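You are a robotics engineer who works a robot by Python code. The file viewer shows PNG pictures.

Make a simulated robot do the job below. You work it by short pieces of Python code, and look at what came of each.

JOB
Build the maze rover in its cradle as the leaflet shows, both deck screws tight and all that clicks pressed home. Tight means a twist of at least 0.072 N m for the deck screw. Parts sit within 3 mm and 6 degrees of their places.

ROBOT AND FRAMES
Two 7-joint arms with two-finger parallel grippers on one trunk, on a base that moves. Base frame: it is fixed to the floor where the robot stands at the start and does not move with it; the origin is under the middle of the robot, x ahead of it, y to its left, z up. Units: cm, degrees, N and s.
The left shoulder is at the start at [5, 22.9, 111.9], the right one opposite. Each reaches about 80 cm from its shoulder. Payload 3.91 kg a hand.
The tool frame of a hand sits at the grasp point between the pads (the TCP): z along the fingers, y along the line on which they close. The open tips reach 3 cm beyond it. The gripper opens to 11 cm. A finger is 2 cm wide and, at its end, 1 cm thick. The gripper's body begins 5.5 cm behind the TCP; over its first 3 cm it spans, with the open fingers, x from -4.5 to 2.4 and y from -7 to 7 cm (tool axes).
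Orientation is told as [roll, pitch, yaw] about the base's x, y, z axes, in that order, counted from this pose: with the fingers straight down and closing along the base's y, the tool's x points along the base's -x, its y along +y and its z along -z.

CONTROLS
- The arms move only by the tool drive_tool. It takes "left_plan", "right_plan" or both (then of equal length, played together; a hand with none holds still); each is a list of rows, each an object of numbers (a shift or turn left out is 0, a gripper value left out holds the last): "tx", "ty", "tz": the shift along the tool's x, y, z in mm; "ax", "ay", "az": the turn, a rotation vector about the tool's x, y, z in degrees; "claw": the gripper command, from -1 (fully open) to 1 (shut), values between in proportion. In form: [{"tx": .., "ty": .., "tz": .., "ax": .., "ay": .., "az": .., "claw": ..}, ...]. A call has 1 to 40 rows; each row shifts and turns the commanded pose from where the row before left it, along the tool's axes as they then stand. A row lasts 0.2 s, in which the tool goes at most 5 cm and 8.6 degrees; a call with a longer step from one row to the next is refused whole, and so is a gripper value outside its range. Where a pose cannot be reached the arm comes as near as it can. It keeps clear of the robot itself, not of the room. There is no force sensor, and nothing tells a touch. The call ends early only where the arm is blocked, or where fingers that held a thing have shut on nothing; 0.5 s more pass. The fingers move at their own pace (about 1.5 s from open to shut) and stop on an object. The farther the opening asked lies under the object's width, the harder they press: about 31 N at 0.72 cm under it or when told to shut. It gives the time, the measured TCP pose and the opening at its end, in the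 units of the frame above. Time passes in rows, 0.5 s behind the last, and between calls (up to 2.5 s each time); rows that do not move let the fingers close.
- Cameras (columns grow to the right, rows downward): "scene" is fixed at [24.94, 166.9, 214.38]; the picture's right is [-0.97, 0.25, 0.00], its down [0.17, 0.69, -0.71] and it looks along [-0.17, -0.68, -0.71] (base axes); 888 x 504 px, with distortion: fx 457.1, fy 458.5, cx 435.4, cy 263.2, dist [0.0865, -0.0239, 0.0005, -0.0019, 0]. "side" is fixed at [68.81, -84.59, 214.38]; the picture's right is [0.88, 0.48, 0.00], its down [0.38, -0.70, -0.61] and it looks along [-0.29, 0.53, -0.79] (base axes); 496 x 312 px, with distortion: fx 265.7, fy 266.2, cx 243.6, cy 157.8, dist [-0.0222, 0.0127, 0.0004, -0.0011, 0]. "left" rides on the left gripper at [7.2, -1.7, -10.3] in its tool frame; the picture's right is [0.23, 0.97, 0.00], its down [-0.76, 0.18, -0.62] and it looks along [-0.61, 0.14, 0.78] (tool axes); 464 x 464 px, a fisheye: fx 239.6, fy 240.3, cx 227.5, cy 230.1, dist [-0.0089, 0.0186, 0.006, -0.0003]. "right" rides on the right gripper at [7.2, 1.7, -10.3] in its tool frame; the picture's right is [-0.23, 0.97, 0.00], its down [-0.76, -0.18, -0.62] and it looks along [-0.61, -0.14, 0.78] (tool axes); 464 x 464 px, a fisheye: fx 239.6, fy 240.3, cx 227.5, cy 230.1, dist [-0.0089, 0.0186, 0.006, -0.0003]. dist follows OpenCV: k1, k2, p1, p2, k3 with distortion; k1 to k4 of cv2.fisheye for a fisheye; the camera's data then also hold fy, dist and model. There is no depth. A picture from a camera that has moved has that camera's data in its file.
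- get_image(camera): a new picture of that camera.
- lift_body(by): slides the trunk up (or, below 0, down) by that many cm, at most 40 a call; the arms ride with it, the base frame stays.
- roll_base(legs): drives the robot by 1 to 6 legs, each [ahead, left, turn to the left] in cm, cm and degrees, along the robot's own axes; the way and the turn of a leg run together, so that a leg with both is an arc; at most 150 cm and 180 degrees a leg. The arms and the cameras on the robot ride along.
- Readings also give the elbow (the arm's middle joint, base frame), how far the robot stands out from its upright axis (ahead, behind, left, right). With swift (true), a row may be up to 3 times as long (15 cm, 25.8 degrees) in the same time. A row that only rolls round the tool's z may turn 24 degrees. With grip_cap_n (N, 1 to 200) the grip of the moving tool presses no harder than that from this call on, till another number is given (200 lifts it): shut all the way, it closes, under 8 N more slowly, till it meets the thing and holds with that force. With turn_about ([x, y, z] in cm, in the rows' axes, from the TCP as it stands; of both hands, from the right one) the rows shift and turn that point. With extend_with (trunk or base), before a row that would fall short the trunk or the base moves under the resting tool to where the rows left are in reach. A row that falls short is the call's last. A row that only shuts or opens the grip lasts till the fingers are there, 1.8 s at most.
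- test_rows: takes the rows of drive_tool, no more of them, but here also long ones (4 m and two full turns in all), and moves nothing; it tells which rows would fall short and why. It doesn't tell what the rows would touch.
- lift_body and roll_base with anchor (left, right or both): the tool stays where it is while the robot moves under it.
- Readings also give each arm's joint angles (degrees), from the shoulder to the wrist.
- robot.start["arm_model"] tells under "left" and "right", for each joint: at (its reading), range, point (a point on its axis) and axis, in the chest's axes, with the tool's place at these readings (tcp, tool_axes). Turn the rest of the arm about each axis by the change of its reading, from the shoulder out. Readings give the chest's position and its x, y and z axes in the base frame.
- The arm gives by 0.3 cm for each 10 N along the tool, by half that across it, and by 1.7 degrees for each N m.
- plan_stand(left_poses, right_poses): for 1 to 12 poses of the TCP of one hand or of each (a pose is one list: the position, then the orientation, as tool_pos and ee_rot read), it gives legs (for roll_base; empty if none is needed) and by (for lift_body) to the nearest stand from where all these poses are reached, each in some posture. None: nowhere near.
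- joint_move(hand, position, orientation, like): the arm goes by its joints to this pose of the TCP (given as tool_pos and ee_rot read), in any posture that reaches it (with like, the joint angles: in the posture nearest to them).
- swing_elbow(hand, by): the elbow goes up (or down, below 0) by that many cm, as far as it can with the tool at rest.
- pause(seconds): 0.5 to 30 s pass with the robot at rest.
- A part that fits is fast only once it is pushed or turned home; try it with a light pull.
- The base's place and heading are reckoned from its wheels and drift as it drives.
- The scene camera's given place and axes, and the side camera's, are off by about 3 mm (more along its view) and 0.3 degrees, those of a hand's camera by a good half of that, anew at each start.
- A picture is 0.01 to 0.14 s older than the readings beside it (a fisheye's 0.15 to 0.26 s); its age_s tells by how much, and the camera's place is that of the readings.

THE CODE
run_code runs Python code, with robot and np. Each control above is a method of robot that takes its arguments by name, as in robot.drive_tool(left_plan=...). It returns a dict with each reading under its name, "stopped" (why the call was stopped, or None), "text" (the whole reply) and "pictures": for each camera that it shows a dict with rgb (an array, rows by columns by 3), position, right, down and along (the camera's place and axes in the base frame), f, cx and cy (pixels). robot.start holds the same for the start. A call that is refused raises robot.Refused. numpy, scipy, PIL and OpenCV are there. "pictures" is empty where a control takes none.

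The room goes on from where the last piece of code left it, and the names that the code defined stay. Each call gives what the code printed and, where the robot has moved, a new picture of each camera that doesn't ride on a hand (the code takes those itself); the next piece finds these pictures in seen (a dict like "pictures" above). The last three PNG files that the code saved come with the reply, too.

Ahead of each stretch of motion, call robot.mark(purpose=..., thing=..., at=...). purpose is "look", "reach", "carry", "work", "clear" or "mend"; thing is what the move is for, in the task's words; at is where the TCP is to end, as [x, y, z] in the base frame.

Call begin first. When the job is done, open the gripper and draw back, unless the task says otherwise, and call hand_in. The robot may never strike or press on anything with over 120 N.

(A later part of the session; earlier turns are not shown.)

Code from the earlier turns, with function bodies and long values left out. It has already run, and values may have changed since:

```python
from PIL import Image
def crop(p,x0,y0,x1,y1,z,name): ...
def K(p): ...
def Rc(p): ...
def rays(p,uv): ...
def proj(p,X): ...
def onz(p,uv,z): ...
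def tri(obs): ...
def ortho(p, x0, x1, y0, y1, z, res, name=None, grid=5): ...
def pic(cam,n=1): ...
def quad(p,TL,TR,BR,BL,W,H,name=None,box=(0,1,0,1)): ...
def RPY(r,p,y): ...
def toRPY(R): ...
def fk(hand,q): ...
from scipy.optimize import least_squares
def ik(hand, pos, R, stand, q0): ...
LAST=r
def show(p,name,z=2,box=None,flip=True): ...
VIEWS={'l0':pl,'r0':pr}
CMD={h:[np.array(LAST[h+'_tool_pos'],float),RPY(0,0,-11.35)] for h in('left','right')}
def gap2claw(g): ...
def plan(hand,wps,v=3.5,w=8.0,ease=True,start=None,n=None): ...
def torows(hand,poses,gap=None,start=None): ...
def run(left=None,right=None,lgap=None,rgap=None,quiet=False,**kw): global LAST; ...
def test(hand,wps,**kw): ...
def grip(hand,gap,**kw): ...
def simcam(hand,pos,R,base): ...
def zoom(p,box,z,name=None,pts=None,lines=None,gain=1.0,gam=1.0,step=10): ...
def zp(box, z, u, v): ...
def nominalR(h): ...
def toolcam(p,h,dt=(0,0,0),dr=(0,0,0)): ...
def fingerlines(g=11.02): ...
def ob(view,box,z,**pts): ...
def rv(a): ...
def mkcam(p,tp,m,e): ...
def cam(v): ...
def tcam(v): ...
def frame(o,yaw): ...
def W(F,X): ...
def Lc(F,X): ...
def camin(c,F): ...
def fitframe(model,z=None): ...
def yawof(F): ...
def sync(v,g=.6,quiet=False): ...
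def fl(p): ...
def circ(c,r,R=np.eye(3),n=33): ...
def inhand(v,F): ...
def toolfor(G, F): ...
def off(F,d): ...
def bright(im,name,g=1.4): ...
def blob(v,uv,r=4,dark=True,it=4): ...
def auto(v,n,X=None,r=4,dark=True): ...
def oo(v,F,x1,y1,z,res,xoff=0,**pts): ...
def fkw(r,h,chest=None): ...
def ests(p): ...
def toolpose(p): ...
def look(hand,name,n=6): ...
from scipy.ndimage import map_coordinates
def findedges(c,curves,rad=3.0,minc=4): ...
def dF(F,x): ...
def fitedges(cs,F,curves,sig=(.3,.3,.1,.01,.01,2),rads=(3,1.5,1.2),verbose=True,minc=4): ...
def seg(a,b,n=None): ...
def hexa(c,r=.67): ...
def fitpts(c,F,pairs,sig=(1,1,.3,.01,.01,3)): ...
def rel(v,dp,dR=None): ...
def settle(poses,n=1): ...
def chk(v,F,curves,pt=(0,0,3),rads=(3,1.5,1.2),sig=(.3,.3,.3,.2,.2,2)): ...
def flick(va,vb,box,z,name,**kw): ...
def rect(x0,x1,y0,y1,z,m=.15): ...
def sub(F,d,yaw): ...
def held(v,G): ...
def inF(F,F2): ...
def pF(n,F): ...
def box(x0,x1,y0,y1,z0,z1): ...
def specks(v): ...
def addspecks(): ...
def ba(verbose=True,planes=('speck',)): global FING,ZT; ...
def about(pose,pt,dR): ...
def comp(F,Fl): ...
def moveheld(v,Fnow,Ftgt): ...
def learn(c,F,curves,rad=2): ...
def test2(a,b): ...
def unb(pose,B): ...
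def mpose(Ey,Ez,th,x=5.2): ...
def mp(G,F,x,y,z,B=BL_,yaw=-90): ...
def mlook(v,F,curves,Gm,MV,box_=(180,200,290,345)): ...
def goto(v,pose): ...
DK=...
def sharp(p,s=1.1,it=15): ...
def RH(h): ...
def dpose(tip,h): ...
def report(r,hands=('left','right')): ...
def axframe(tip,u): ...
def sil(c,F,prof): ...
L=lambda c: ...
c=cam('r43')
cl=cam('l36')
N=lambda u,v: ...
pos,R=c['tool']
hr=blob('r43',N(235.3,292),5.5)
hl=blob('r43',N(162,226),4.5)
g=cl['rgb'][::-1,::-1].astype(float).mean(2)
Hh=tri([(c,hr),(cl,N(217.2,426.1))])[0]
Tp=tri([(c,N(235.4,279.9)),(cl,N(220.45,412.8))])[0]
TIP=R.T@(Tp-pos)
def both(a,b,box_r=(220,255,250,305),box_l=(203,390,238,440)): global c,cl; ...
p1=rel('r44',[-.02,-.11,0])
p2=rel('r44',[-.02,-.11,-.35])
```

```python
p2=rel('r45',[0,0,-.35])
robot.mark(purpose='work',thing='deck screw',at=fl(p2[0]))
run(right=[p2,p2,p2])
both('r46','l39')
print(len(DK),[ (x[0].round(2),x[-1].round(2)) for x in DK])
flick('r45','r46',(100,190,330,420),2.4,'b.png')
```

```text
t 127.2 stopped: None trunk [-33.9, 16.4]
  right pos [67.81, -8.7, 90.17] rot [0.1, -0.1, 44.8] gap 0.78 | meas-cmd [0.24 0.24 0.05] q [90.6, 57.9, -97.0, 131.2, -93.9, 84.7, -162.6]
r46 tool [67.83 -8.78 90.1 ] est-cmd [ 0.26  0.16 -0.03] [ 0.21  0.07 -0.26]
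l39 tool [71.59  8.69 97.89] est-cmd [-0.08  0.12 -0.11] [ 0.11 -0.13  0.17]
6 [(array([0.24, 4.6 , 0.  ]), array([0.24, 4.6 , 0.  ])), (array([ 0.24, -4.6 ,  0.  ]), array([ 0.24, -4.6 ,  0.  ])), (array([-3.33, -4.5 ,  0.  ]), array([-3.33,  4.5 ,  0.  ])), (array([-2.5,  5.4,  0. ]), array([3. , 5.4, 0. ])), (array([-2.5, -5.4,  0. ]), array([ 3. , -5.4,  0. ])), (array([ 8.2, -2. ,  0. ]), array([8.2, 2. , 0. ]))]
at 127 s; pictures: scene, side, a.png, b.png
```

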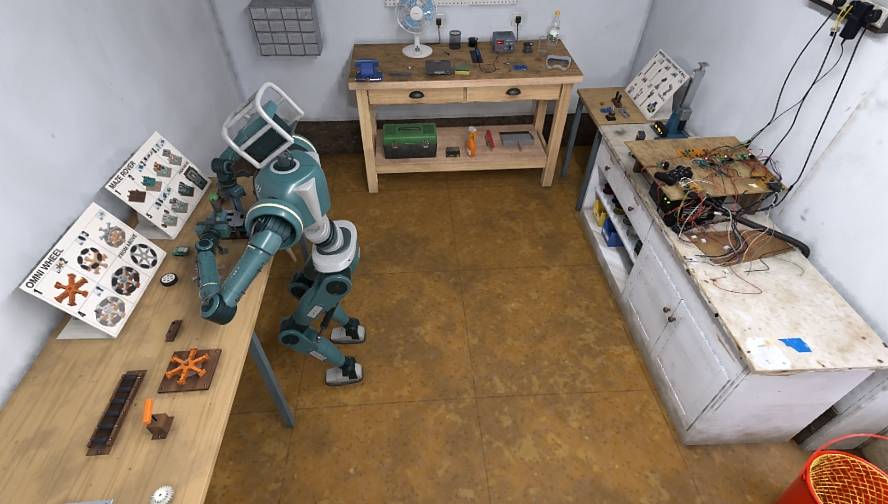

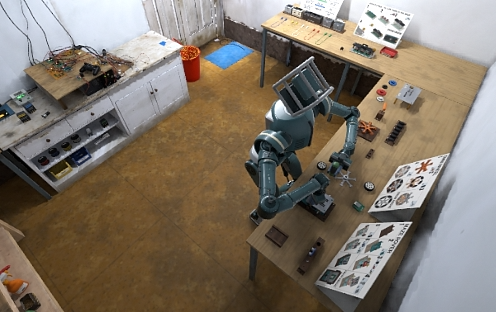

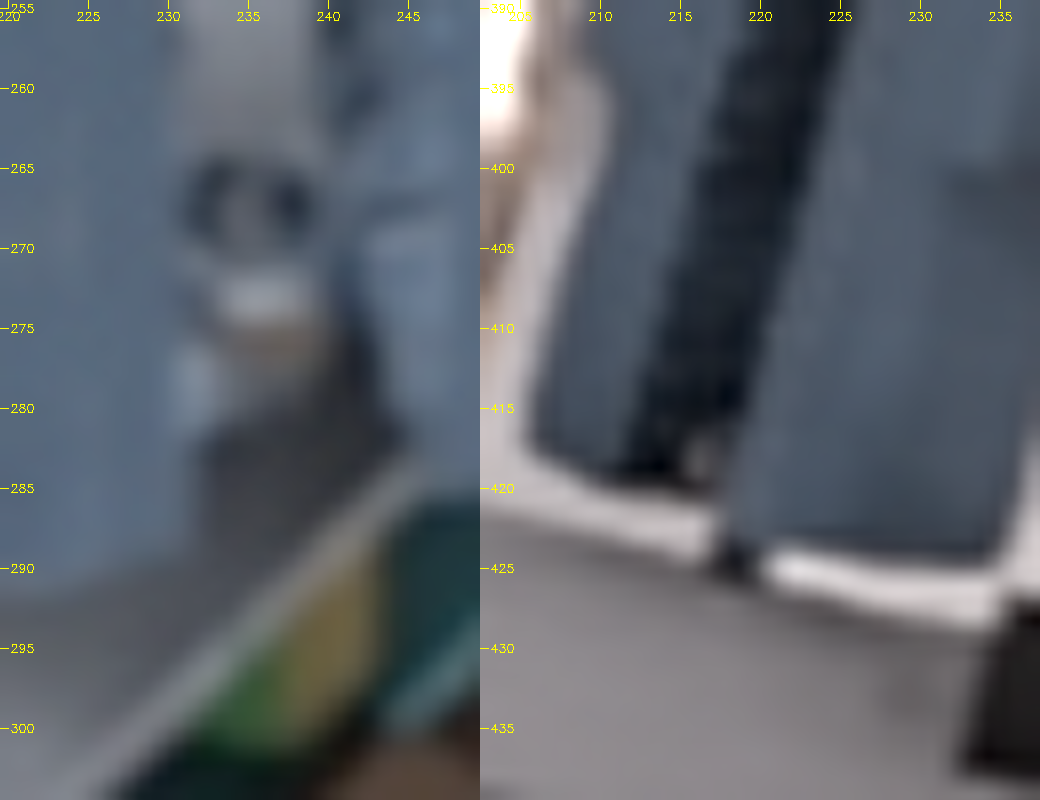

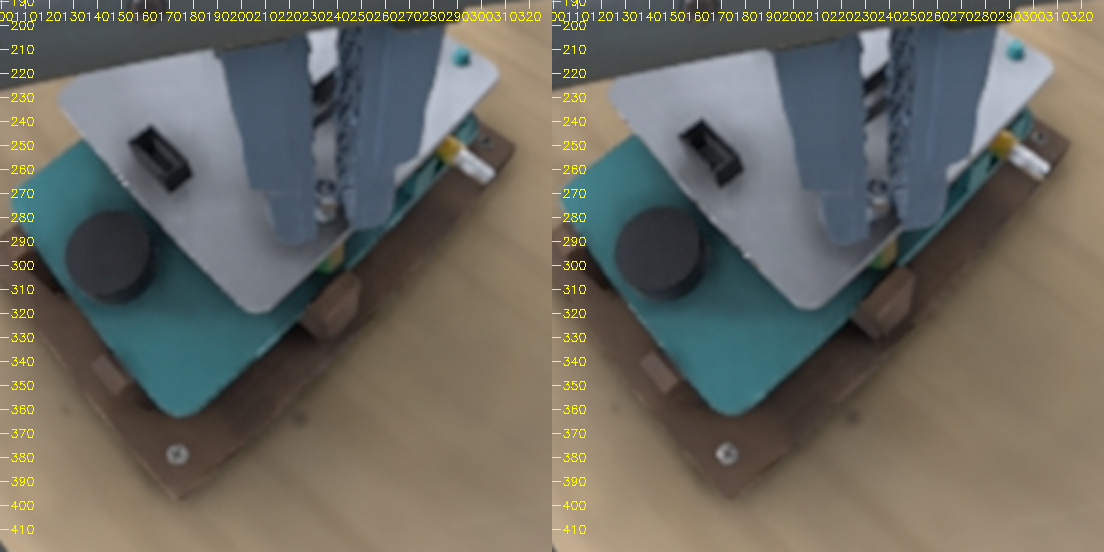

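```python
def spin(hand,deg,pt,feed=0,pre=0,still=2,gap=None,dry=False,step=23.9,**kw):
    """roll about the tool z through pt (tool coords); pre/feed in cm along tool z"""
    global LAST
    n=int(np.ceil(abs(deg)/step)); rows=([{'tz':10*pre}] if pre else [])+[dict(az=deg/n,**({'tz':10*feed/n} if feed else {})) for _ in range(n)]+[{} for _ in range(still)]
    for r_ in rows: r_.setdefault('tx',0.)
    for i,g in (gap or {}).items(): rows[i]['claw']=gap2claw(g)
    a={hand+'_plan':rows}; 
    if pt is not None: a['turn_about']=[float(x) for x in pt]
    t=robot.test_rows(**a)['text']
    if dry or not t.startswith('every'): print(t); return
    r=robot.drive_tool(**a,**kw); LAST=r
    p,R=CMD[hand]; pt=np.zeros(3) if pt is None else np.array(pt,float); R2=R@rv([0,0,deg]); CMD[hand]=[p+R@pt+R[:,2]*(pre+feed)-R2@pt,R2]
    report(r,[hand]); return r
print(LAST['text'])
try:
    spin('right',325,[-.14,-.03,0],pre=.17)
except robot.Refused as e: print('refused',e)
both('r47','l40')
zoom(c,(60,160,400,464),3,'b.png',gam=.8,gain=1.1)
```

```text
t: 127.2
left_tool_pos: [71.58, 8.69, 97.9]
left_ee_rot: [37.6, -89.8, -137.4]
left_finger_gap: 2.67
left_joint angles: [46.8, 47.8, -70.8, 124.1, 138.2, -18.4, -78.8]
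left_elbow: [68.85, 56.9, 96.95]
right_tool_pos: [67.81, -8.7, 90.17]
right_ee_rot: [0.1, -0.1, 44.8]
right_finger_gap: 0.78
right_joint angles: [90.6, 57.9, -97.0, 131.2, -93.9, 84.7, -162.6]
right_elbow: [52.03, -34.28, 111.82]
right joints allow a turn about the tool's z of: [330.0, -10.0]
trunk travel left (down, up): [-33.9, 16.4]
robot x, y, heading: [38.88, 17.42, -11.4]
stands out: [39.5, 29.5, 51.2, 54.2]
chest position: [38.76, 17.4, 111.99]
chest axes: [[0.9804, -0.1969, 0.0], [0.1969, 0.9804, 0.0], [0.0, 0.0, 1.0]]
t 130.7 stopped: None trunk [-33.9, 16.4]
  right pos [67.71, -8.71, 89.93] rot [0.1, -0.2, 79.7] gap 0.78 | meas-cmd [ 0.08  0.29 -0.02] q [83.1, 58.1, -89.2, 131.1, -96.1, 88.4, 162.1]
r47 tool [67.84 -8.79 89.88] est-cmd [ 0.2   0.21 -0.07] [ 0.13 -0.03 -0.33]
l40 tool [71.59  8.7  97.89] est-cmd [-0.07  0.13 -0.11] [ 0.09 -0.07  0.14]
at 131 s; pictures: scene, side, a.png, b.png
```

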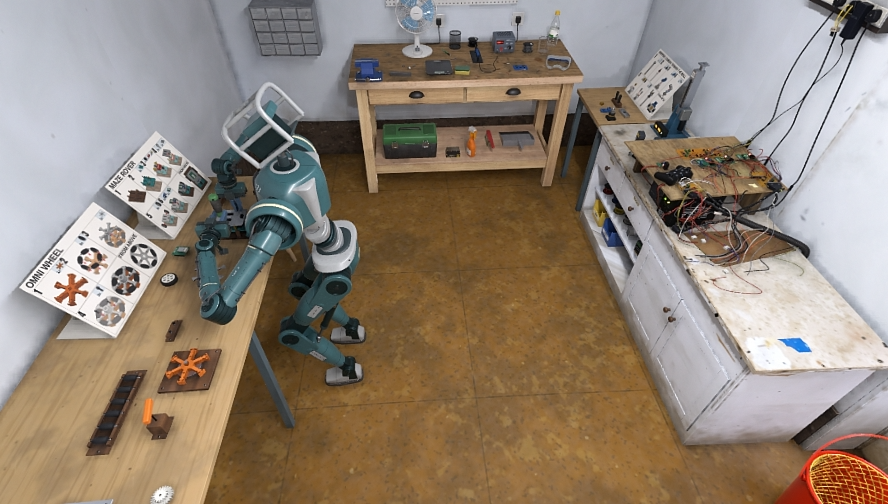

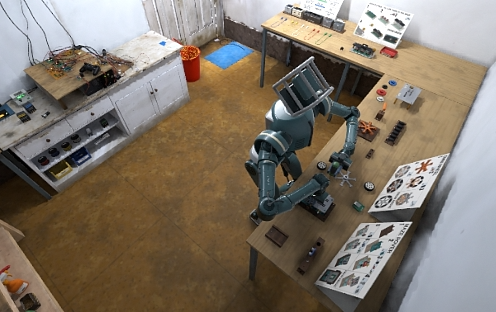

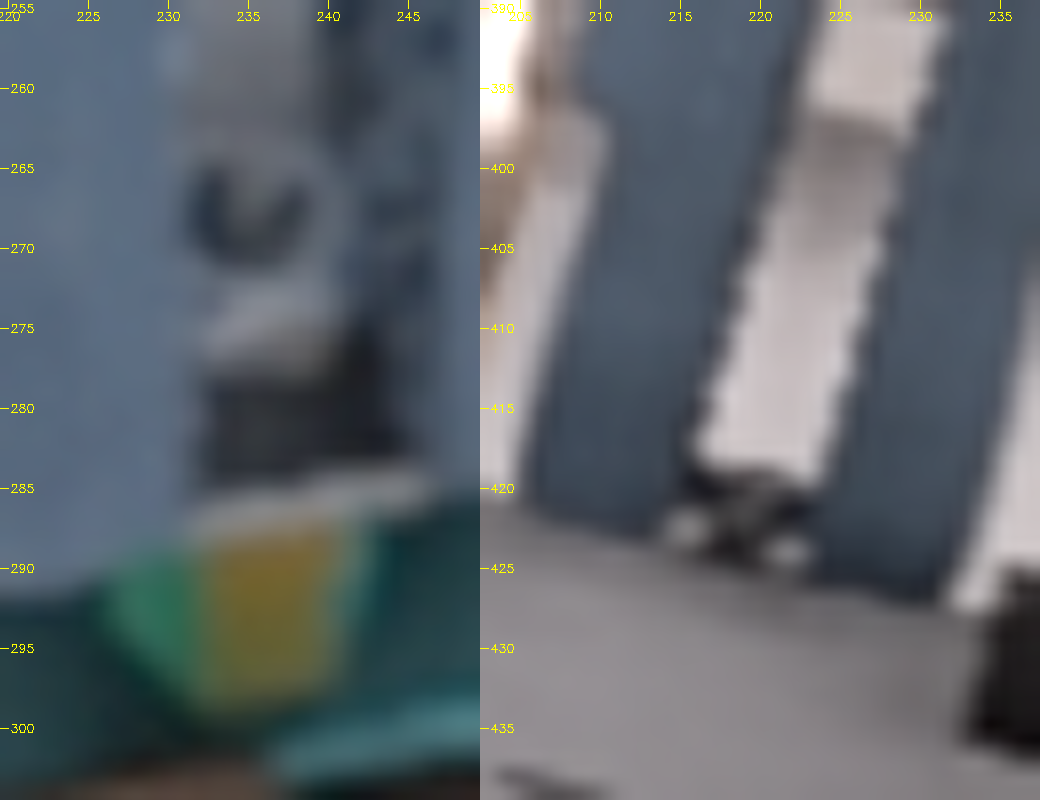

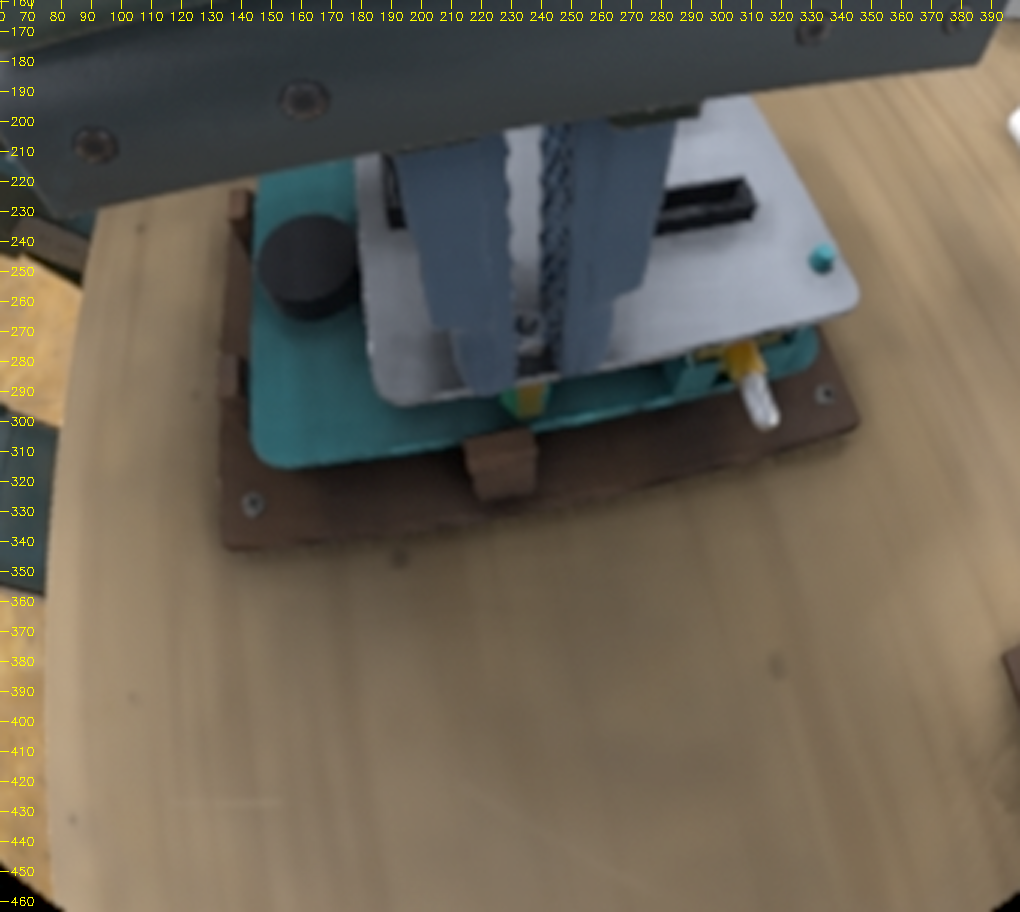

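```python
def shift(va,vb,box):
    x0,y0,x1,y1=box
    A=VIEWS[va]['rgb'][::-1,::-1].astype(float); B=VIEWS[vb]['rgb'][::-1,::-1].astype(float)
    yy,xx=np.mgrid[y0:y1,x0:x1]; a=A[y0:y1,x0:x1]; a=(a-a.mean())/a.std()
    def f(d):
        b=np.stack([map_coordinates(B[...,k],[yy+d[1],xx+d[0]],order=1,mode='nearest') for k in range(3)],-1); return ((b-b.mean())/b.std()-a).ravel()
    best=min(((i,j) for i in range(-5,6) for j in range(-5,6)),key=lambda d:(f(d)**2).sum())
    return least_squares(f,np.array(best)+.01,diff_step=None,x_scale=1,jac='3-point').x.round(2)
for nm,b in dict(bench=(330,405,380,440),socket=(234,422,250,442),nearhole=(199,434,213,444),pin=(112,396,130,412),shaft=(112,428,140,448),corner=(235,445,255,460),cradle=(85,420,98,455)).items():
    print(nm,shift('l36','l39',b),shift('l39','l40',b))
Image.fromarray(np.vstack([zoom(VIEWS[v],(80,385,280,464),6,gam=.7,gain=1.2) for v in('l39','l40')])).save('a.png')
```

```text
bench [-0.06 -0.25] [0.05 0.03]
socket [ 1.01 -0.16] [-0.28 -1.73]
nearhole [1.2 0. ] [ 1.3  -1.25]
pin [ 0.27 -0.21] [-0.23  0.04]
shaft [ 0.56 -0.31] [0.71 0.25]
corner [ 0.33 -0.59] [ 1.49 -1.69]
cradle [ 0.4  -0.15] [0.22 0.11]
at 131 s; pictures: a.png
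```

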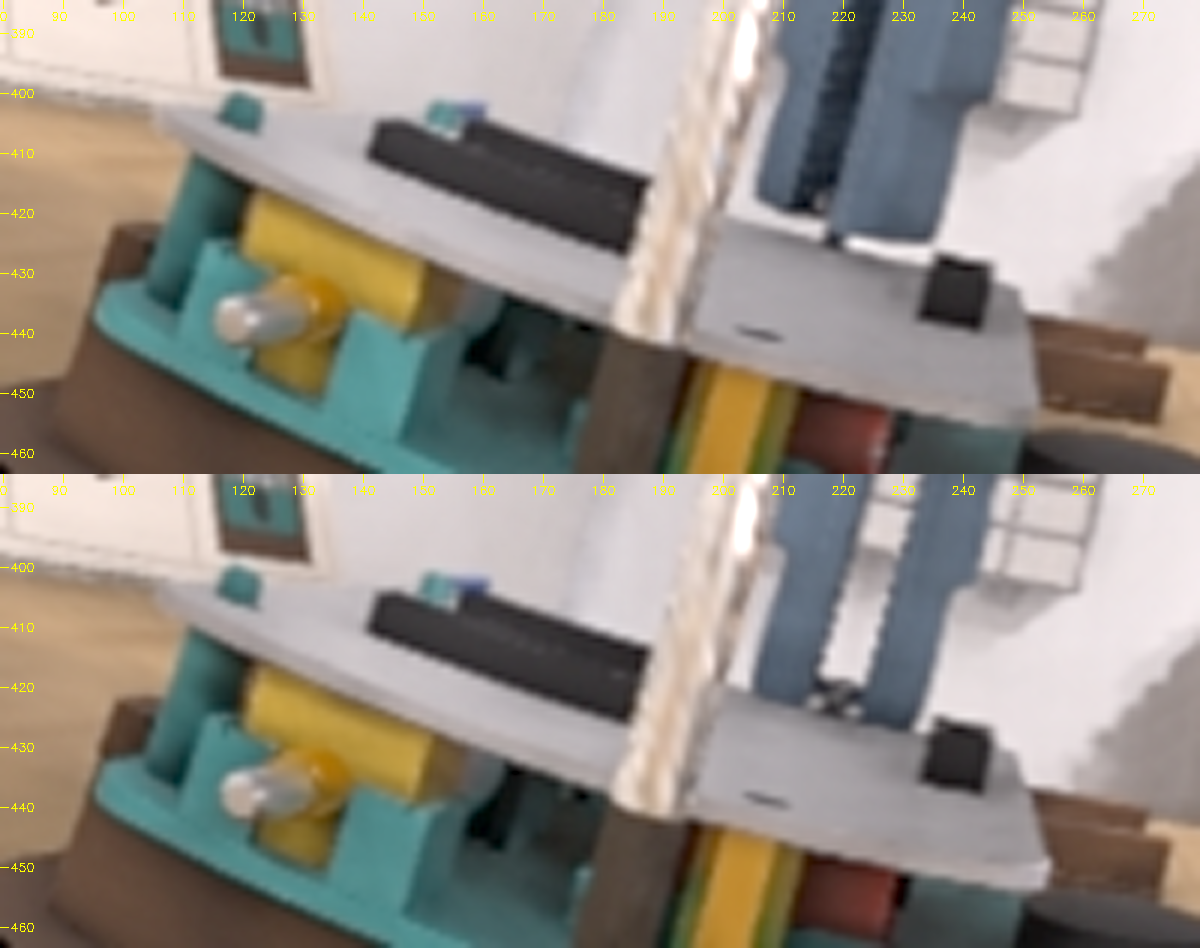

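```python
p2=rel('r47',[0,0,-.2])
robot.mark(purpose='work',thing='deck screw',at=fl(p2[0]))
run(right=[p2,p2,p2],rgap={1:1.7})
both('r48','l41')
for nm,b in dict(bench=(330,405,380,440),socket=(239,422,252,442),nearhole=(199,434,213,444),pin=(112,396,130,412),pin2=(148,398,162,408),shaft=(112,428,140,448),corner=(235,445,255,460)).items():
    print(nm,shift('l39','l41',b),shift('l39','l40',b))
Image.fromarray(np.hstack([zoom(sharp(VIEWS[v],.7,6),(205,410,232,435),16,gam=.8,gain=1.1,step=5) for v in('l36','l40','l41')])).save('b.png')
```

```text
t 131.6 stopped: None trunk [-33.9, 16.4]
  right pos [67.89, -8.89, 89.61] rot [0.0, -0.3, 79.6] gap 1.69 | meas-cmd [ 0.26  0.11 -0.14] q [82.9, 58.1, -89.3, 131.0, -96.3, 88.3, 162.0]
r48 tool [67.92 -8.86 89.63] est-cmd [ 0.29  0.14 -0.12] [ 0.18 -0.09 -0.41]
l41 tool [71.6   8.68 97.91] est-cmd [-0.07  0.12 -0.09] [ 0.09 -0.1   0.13]
bench [0.02 0.04] [0.05 0.03]
socket [0.2  0.03] [-0.26 -1.65]
nearhole [1.54 0.26] [ 1.3  -1.25]
pin [-0.04  0.12] [-0.23  0.04]
pin2 [-0.33 -0.07] [-0.5  -0.37]
shaft [0.7  0.82] [0.71 0.25]
corner [1.21 0.01] [ 1.49 -1.69]
at 132 s; pictures: scene, side, a.png, b.png
```

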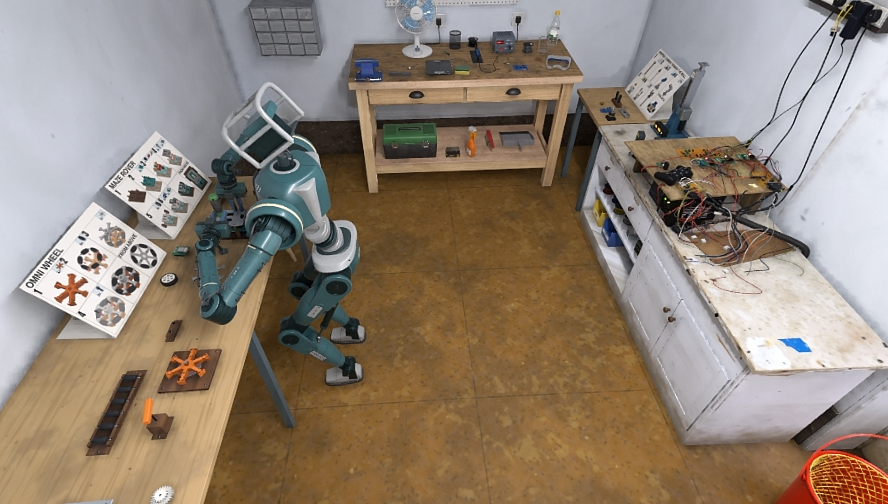

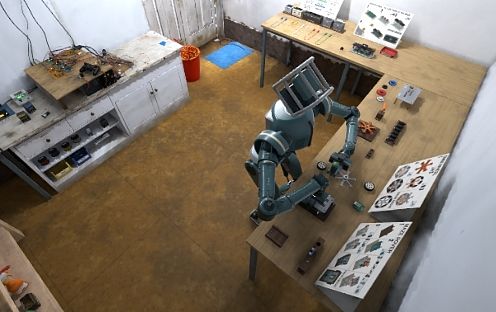

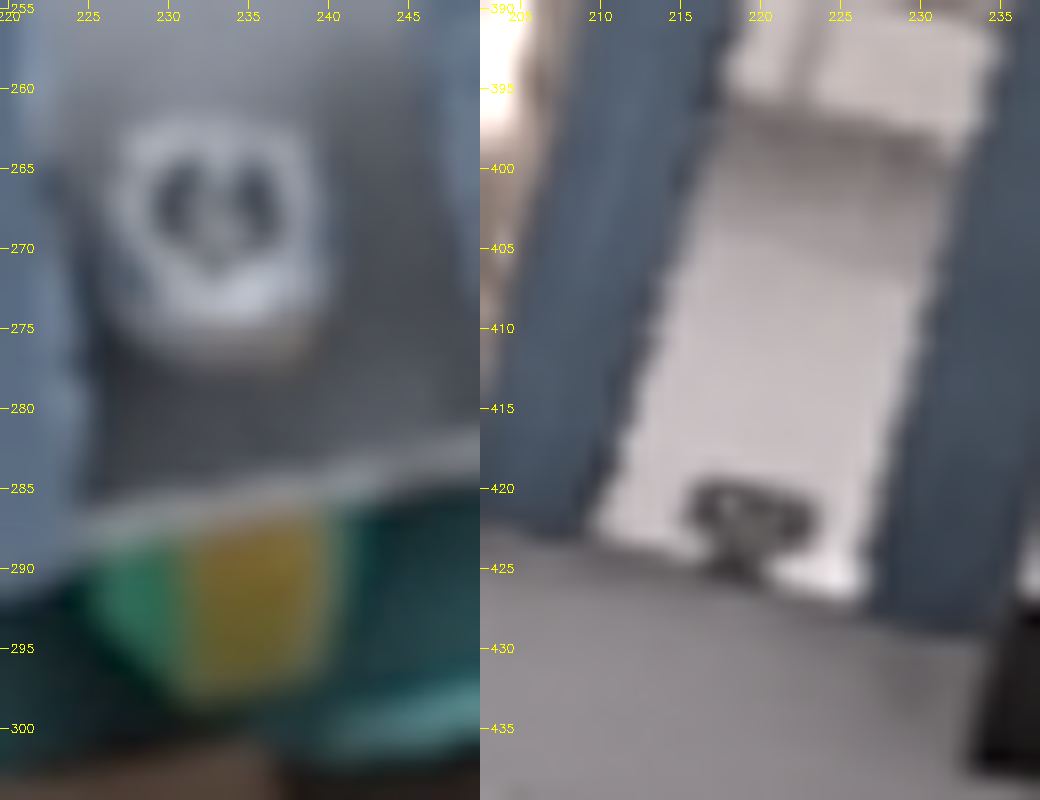

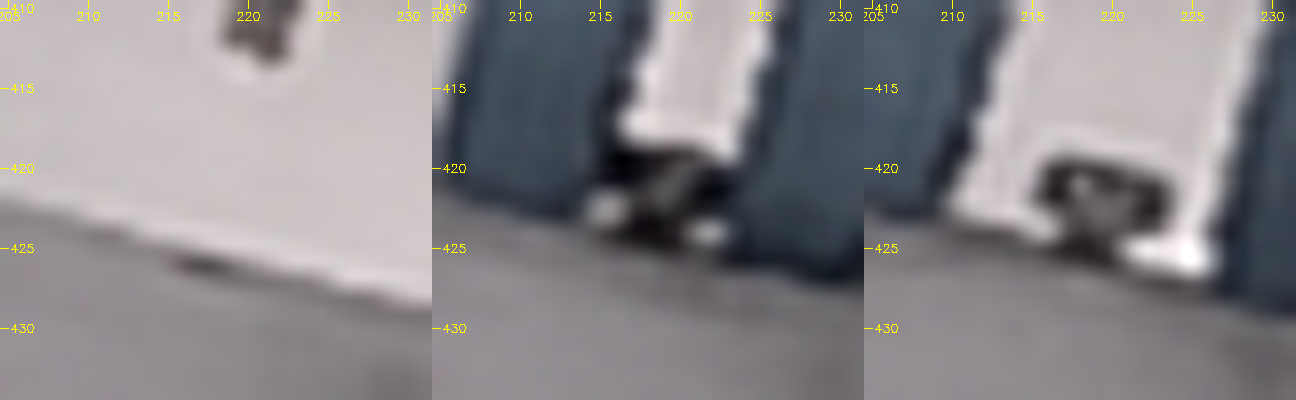

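```python
Sh,res=tri([(c,N(233.2,268.3)),(cl,N(219.4,420.6))]); pos,R=c['tool']; print(Sh,res,R.T@(Sh-pos))
def spin(hand,deg,pt=None,feed=0,first=None,still=2,gap=None,dry=False,step=23.9,**kw):
    """first: list of poses to play before; roll about the tool z through pt (tool coords); feed in cm along tool z"""
    global LAST
    first=first or []; rows=torows(hand,first) if first else []
    n=int(np.ceil(abs(deg)/step)); rows+=[dict(az=deg/n,**({'tz':10*feed/n} if feed else {})) for _ in range(n)]+[{'tx':0.} for _ in range(still)]
    for i,g in (gap or {}).items(): rows[i]['claw']=gap2claw(g)
    a={hand+'_plan':rows}
    if pt is not None: a['turn_about']=[float(x) for x in pt]
    if kw.get('swift'): a['swift']=kw.pop('swift')
    t=robot.test_rows(**{k:v for k,v in a.items() if k!='swift'})['text']
    if dry or not t.startswith('every'): print(t); return
    r=robot.drive_tool(**a,**kw); LAST=r
    p,R=first[-1] if first else CMD[hand]; pt=np.zeros(3) if pt is None else np.array(pt,float); R2=R@rv([0,0,deg]); CMD[hand]=[p+R@pt+R[:,2]*feed-R2@pt,R2]
    report(r,[hand]); return r
p1=rel('r48',np.r_[(Sh-pos)[:2],.25])
robot.mark(purpose='work',thing='deck screw',at=fl(p1[0]))
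spin('right',-328,first=[p1])
both('r49','l42')
```

```text
[67.86270964 -8.67502448 87.22667518] [array([ 0.1, -0. ]), array([0.1, 0. ])] [-0.16654767  0.09543138  2.40377165]
t 135.2 stopped: None trunk [-33.9, 16.4]
  right pos [67.8, -8.47, 89.94] rot [0.2, 0.0, 47.8] gap 1.69 | meas-cmd [ 0.23  0.34 -0.06] q [89.3, 57.6, -95.7, 131.1, -94.3, 85.5, -165.5]
r49 tool [67.87 -8.61 89.94] est-cmd [ 0.3   0.2  -0.06] [ 0.1   0.12 -0.15]
l42 tool [71.58  8.69 97.92] est-cmd [-0.09  0.12 -0.08] [ 0.09 -0.08  0.12]
at 135 s; pictures: scene, side, a.png
```

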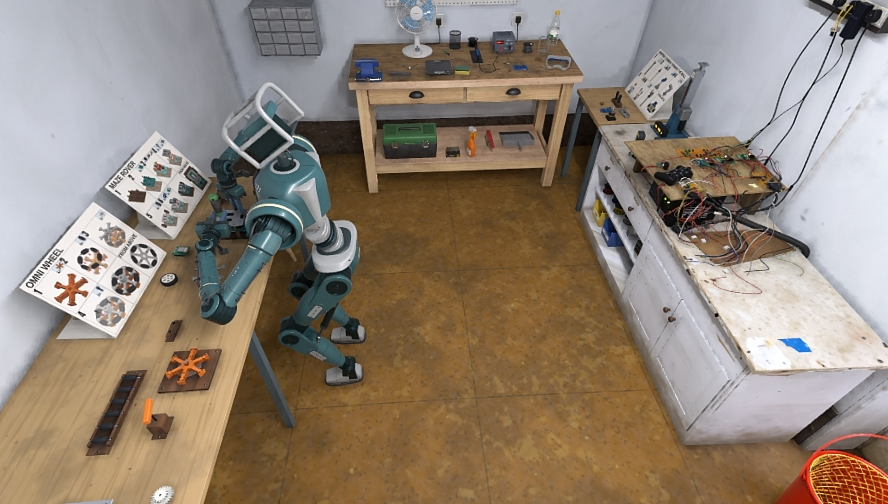

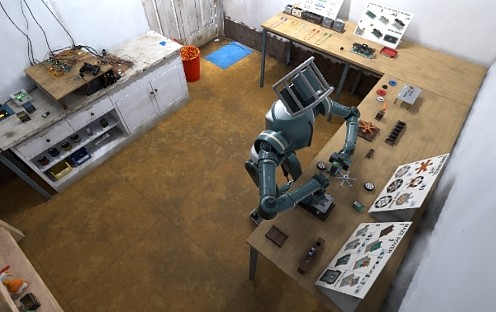

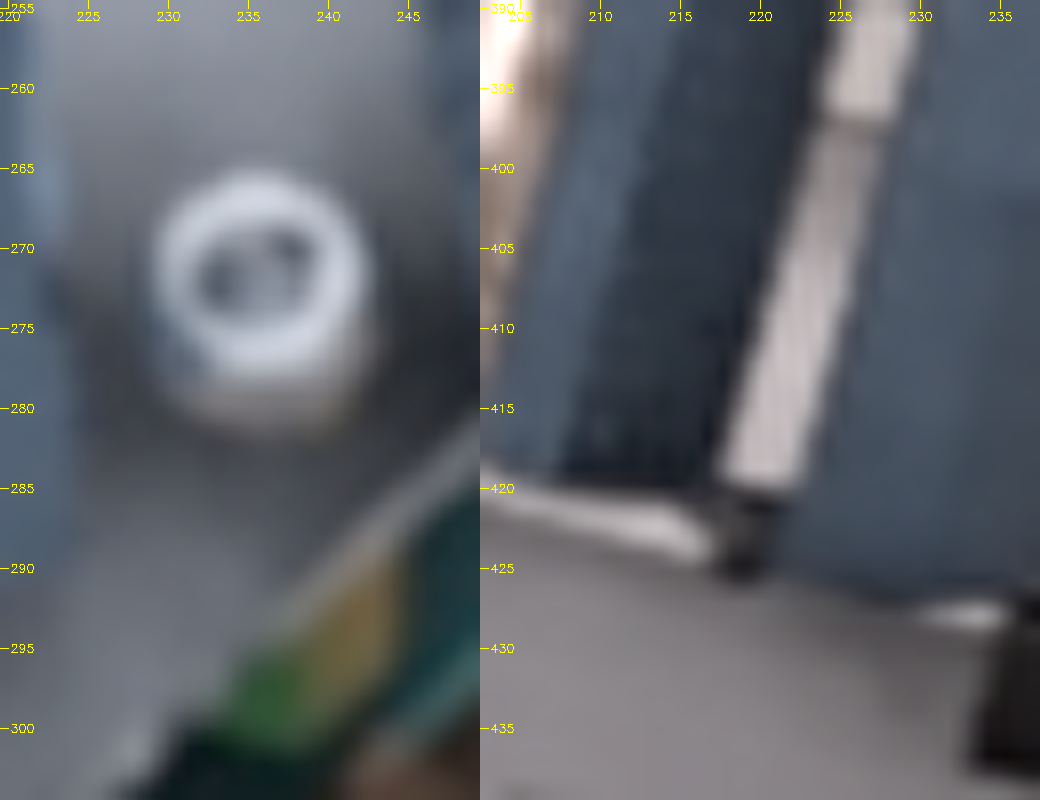

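```python
p0=tuple(CMD['right'])
robot.mark(purpose='work',thing='deck screw',at=fl(p0[0]-[0,0,.3]))
try:
    spin('right',328,first=[p0],gap={0:0},feed=.3,grip_cap_n=20)
except robot.Refused as e:
    print('refused',e)
    spin('right',328,first=[p0,(p0[0]-[0,0,.22],p0[1])],gap={0:0},grip_cap_n=20)
both('r50','l43')
for nm,b in dict(bench=(330,405,380,440),socket=(239,422,252,442),nearhole=(199,434,213,444),pin=(112,396,130,412),pin2=(148,398,162,408),shaft=(112,428,140,448),corner=(235,445,255,460)).items():
    print(nm,shift('l41','l43',b))
```

```text
t 139.2 stopped: None trunk [-33.9, 16.4]
  right pos [67.75, -8.63, 89.82] rot [0.1, -0.2, 79.4] gap 0.85 | meas-cmd [0.18 0.18 0.12] q [82.6, 57.8, -88.6, 131.1, -96.0, 88.8, 162.5]
r50 tool [67.79 -8.64 89.83] est-cmd [0.22 0.17 0.13] [ 0.2   0.09 -0.52]
l43 tool [71.57  8.7  97.93] est-cmd [-0.09  0.14 -0.07] [ 0.08 -0.1   0.04]
bench [0.02 0.05]
socket [-0.37 -0.04]
nearhole [-0.74 -0.16]
pin [-0.28 -0.12]
pin2 [-0.21  0.05]
shaft [-0.63 -0.51]
corner [-0.7  -0.09]
at 139 s; pictures: scene, side, a.png
```

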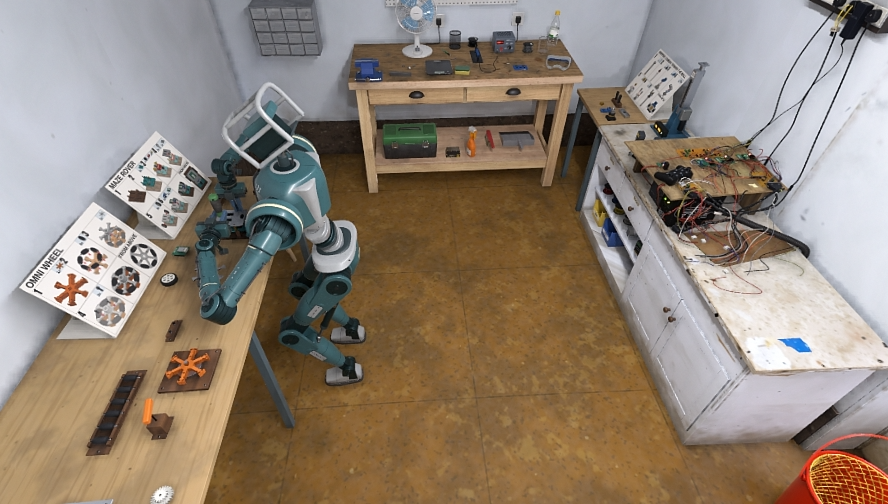

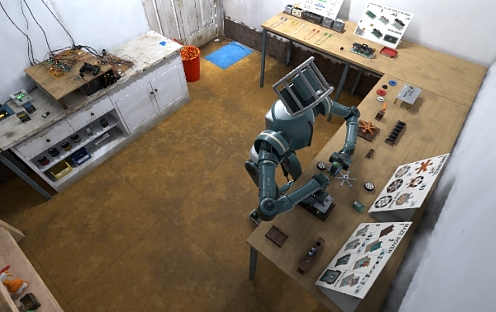

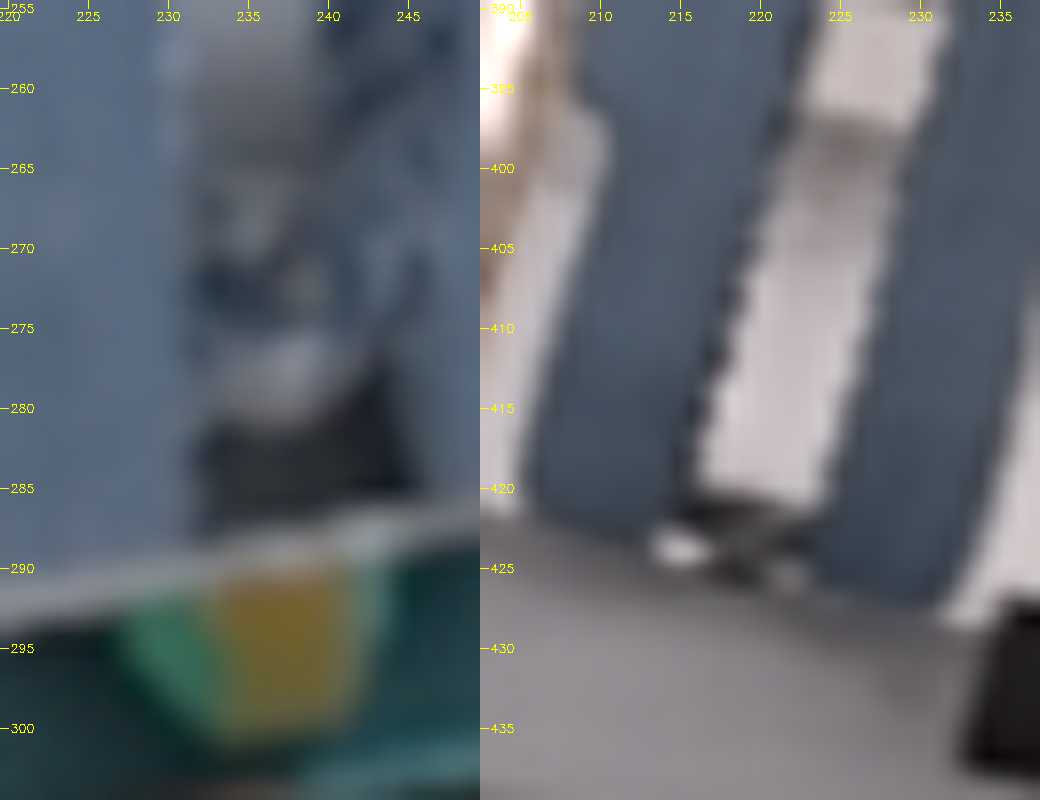

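```python
def topedge(v,u0,u1,v0,v1):
    g=VIEWS[v]['rgb'][::-1,::-1].astype(float).mean(2); out=[]
    for u in range(u0,u1+1):
        col=g[v0:v1,u]; d=col[:-1]-col[1:]; k=np.argmax(d); lo,hi=max(k-2,0),k+3; w=np.clip(d[lo:hi],0,None); out.append(v0+.5+(w*np.arange(lo,lo+len(w))).sum()/w.sum())
    return np.round(out,2)
for v in('l40','l41','l42','l43'): e=topedge(v,218,221,414,426); print(v,e,e.mean().round(2))
p,R=CMD['right']; p1=(p+[0,0,.2],R)
robot.mark(purpose='work',thing='deck screw',at=fl(p1[0]))
spin('right',-328,first=[p1,p1],gap={1:1.6})
both('r51','l44'); e=topedge('l44',218,221,414,426); print(e,e.mean())
Image.fromarray(np.hstack([zoom(sharp(VIEWS[v],1,8),(222,258,250,286),14,gam=1,gain=1.2,step=5) for v in('r48','r49','r51')])).save('b.png')
```

```text
l40 [418.64 418.63 418.75 419.08] 418.78
l41 [419.61 419.55 419.81 420.02] 419.75
l42 [419.56 419.7  419.84 419.87] 419.74
l43 [420.04 420.08 420.31 420.84] 420.32
t 143.1 stopped: None trunk [-33.9, 16.4]
  right pos [67.76, -8.65, 89.84] rot [0.2, -0.2, 47.9] gap 1.62 | meas-cmd [ 0.19  0.16 -0.06] q [88.9, 57.6, -95.6, 131.1, -94.6, 85.4, -165.6]
r51 tool [67.83 -8.64 89.83] est-cmd [ 0.26  0.17 -0.07] [ 0.24  0.04 -0.11]
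l44 tool [71.6   8.69 97.91] est-cmd [-0.07  0.12 -0.09] [ 0.09 -0.1   0.13]
[421.24 420.2  420.27 420.42] 420.5325
at 143 s; pictures: scene, side, a.png, b.png
```

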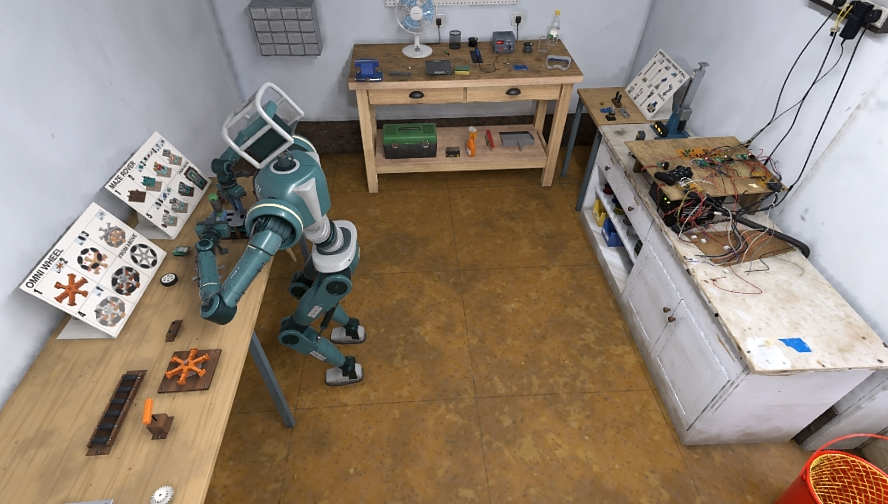

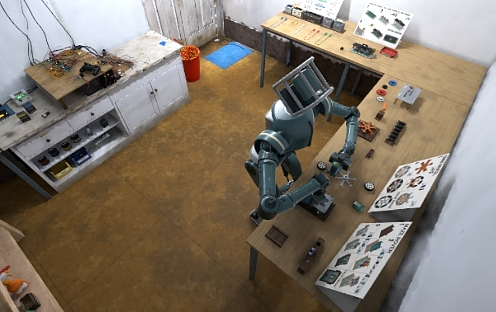

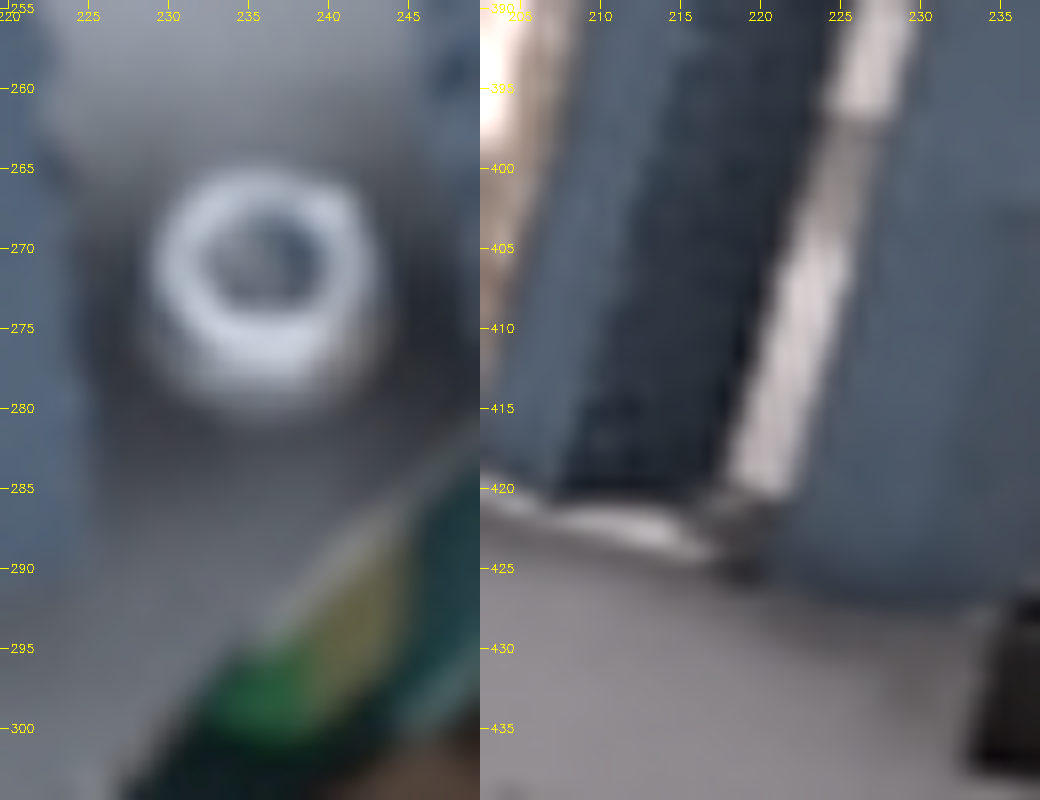

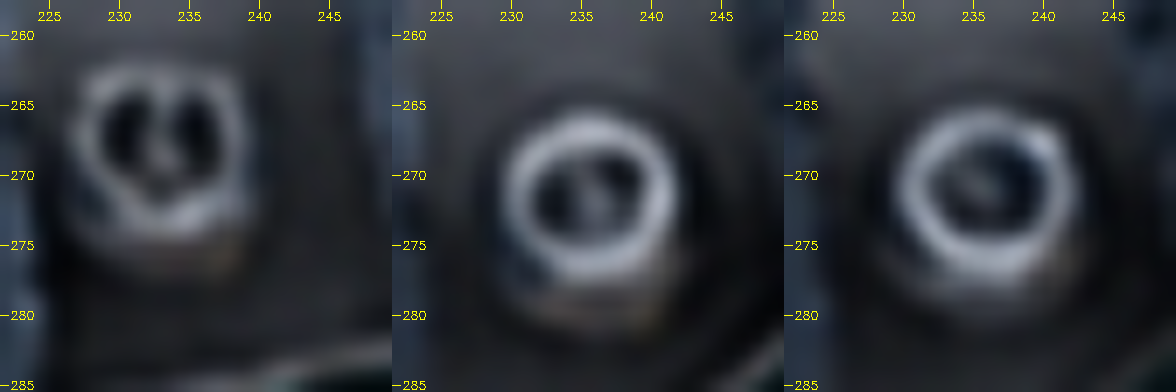

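```python
def cycle(deg=332,feed=.065,cap=20,opn=1.5,shift_=None,back=True):
    global LAST
    p,R=CMD['right']; n=int(np.ceil(deg/23.9)); rows=[]
    if shift_ is not None:
        rows+=torows('right',[(p+shift_,R)]); p=p+shift_
    rows+=[{'claw':1.}]+[dict(az=deg/n,tz=10*feed/n) for _ in range(n)]+[{'claw':gap2claw(opn)}]
    if back: rows+=[dict(az=-deg/n) for _ in range(n)]+[{'tx':0.}]
    r=robot.drive_tool(right_plan=rows,grip_cap_n=cap); LAST=r
    CMD['right']=[p+R[:,2]*feed,R if back else R@rv([0,0,deg])]; report(r,['right']); return r
k=52; kl=45; ims=[]
for i in range(3):
    robot.mark(purpose='work',thing='deck screw',at=fl(CMD['right'][0]-[0,0,.065]))
    r=cycle()
    a,b='r%d'%k,'l%d'%kl; k+=1; kl+=1; both(a,b)
    d=shift('r51',a,(227,263,245,280)); print(' head shift',d,'top',topedge(b,219,221,414,427))
    ims.append(np.vstack([zoom(VIEWS[a],(222,258,250,286),12,gam=.8,gain=1.3,step=5),zoom(VIEWS[b],(205,410,233,435),12,gam=.8,gain=1.1,step=5)]))
    if r['stopped'] or 'out of reach' in r['text'] or np.abs(d).max()>2: break
Image.fromarray(np.hstack(ims)).save('a.png')
```

```text
t 150.2 stopped: None trunk [-33.9, 16.4]
  right pos [67.78, -8.63, 89.92] rot [0.0, 0.0, 47.9] gap 1.49 | meas-cmd [0.21 0.18 0.08] q [89.4, 57.6, -95.7, 131.3, -94.3, 85.5, -165.4]
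r52 tool [67.81 -8.62 89.98] est-cmd [0.23 0.2  0.15] [ 0.03 -0.   -0.04]
l45 tool [71.59  8.68 97.94] est-cmd [-0.07  0.12 -0.06] [ 0.08 -0.08  0.12]
 head shift [-0.92  0.71] top [422.28 421.33 420.48]
t 157.3 stopped: None trunk [-33.9, 16.4]
  right pos [67.69, -8.62, 89.83] rot [0.2, -0.2, 48.1] gap 1.43 | meas-cmd [0.12 0.19 0.06] q [90.0, 57.7, -96.6, 131.1, -94.2, 84.9, -165.8]
r53 tool [67.79 -8.69 89.86] est-cmd [0.21 0.12 0.08] [ 0.25 -0.    0.11]
l46 tool [71.59  8.68 97.94] est-cmd [-0.08  0.12 -0.06] [ 0.08 -0.08  0.09]
 head shift [-1.46  0.26] top [421.88 421.23 418.04]
t 164.3 stopped: None trunk [-33.9, 16.4]
  right pos [67.66, -8.61, 89.83] rot [0.0, 0.0, 47.9] gap 1.44 | meas-cmd [0.09 0.2  0.12] q [90.6, 57.5, -97.3, 131.2, -94.3, 84.7, -165.4]
r54 tool [67.8  -8.66 89.87] est-cmd [0.23 0.15 0.16] [-0.01 -0.03 -0.06]
l47 tool [71.59  8.68 97.94] est-cmd [-0.08  0.11 -0.06] [ 0.04 -0.11  0.14]
 head shift [-1.28  1.34] top [422.25 422.37 421.92]
at 164 s; pictures: scene, side, a.png
```

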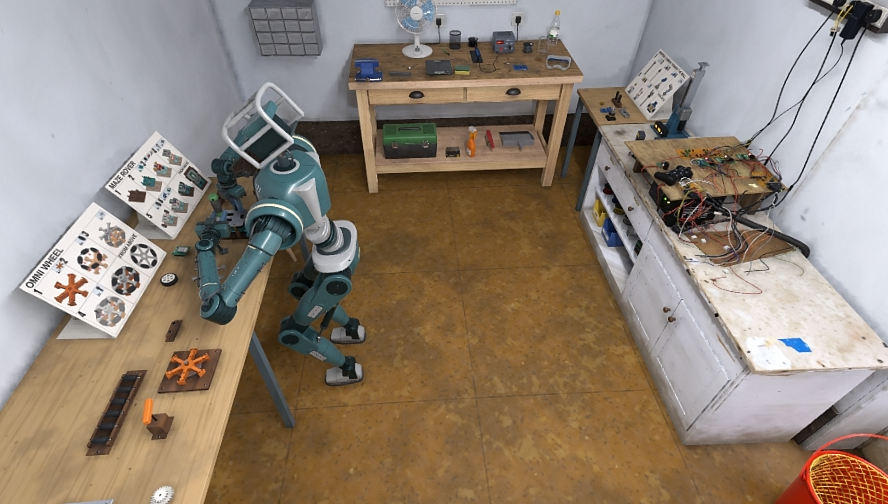

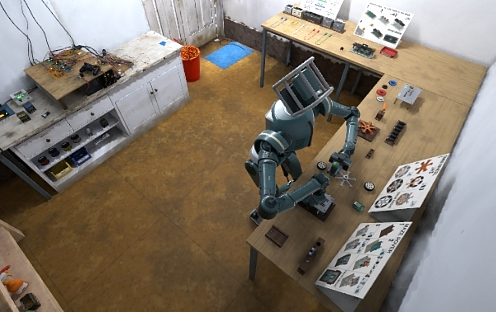

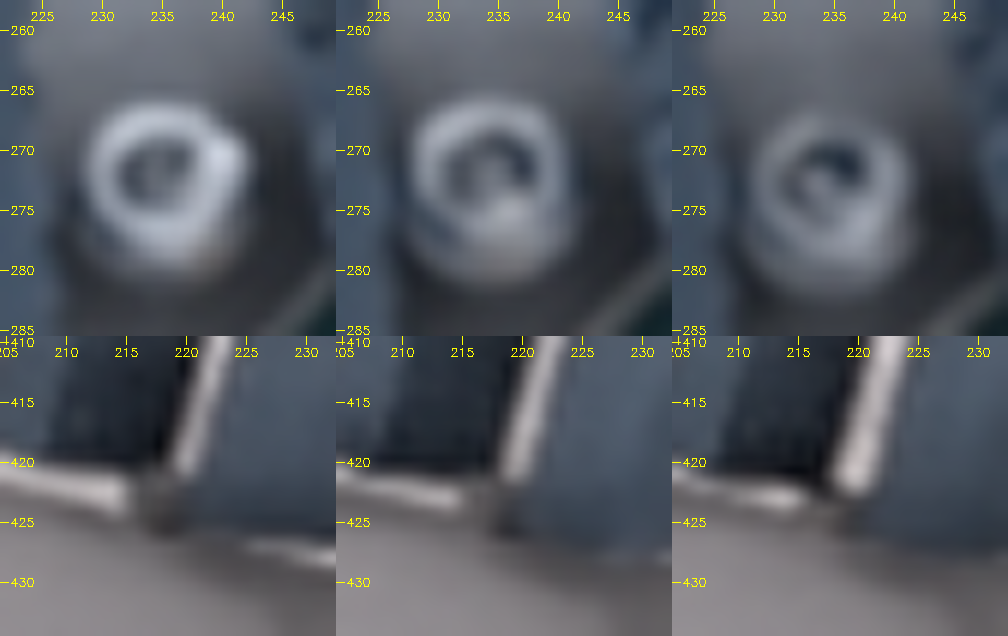

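```python
robot.mark(purpose='work',thing='deck screw',at=fl(CMD['right'][0]-[0,0,.1]))
r=cycle(feed=.05,shift_=np.array([-.03,.03,-.05]),back=False,opn=1.6)
both('r55','l48'); print(topedge('l48',217,221,414,427))
Image.fromarray(np.hstack([zoom(sharp(VIEWS[v],.7,6),(205,410,232,435),16,gam=.8,gain=1.1,step=5) for v in('l41','l43','l48')])).save('b.png')
```

```text
t 168.4 stopped: None trunk [-33.9, 16.4]
  right pos [67.67, -8.66, 89.8] rot [0.2, 0.0, 75.7] gap 1.58 | meas-cmd [0.13 0.12 0.19] q [83.1, 57.8, -89.3, 131.1, -96.0, 88.6, 166.3]
r55 tool [67.76 -8.68 89.8 ] est-cmd [0.22 0.1  0.2 ] [ 0.03  0.14 -0.29]
l48 tool [71.59  8.69 97.88] est-cmd [-0.07  0.12 -0.12] [ 0.1 -0.1  0.1]
[422.9  422.65 422.65 422.79 423.06]
at 168 s; pictures: scene, side, a.png, b.png
```

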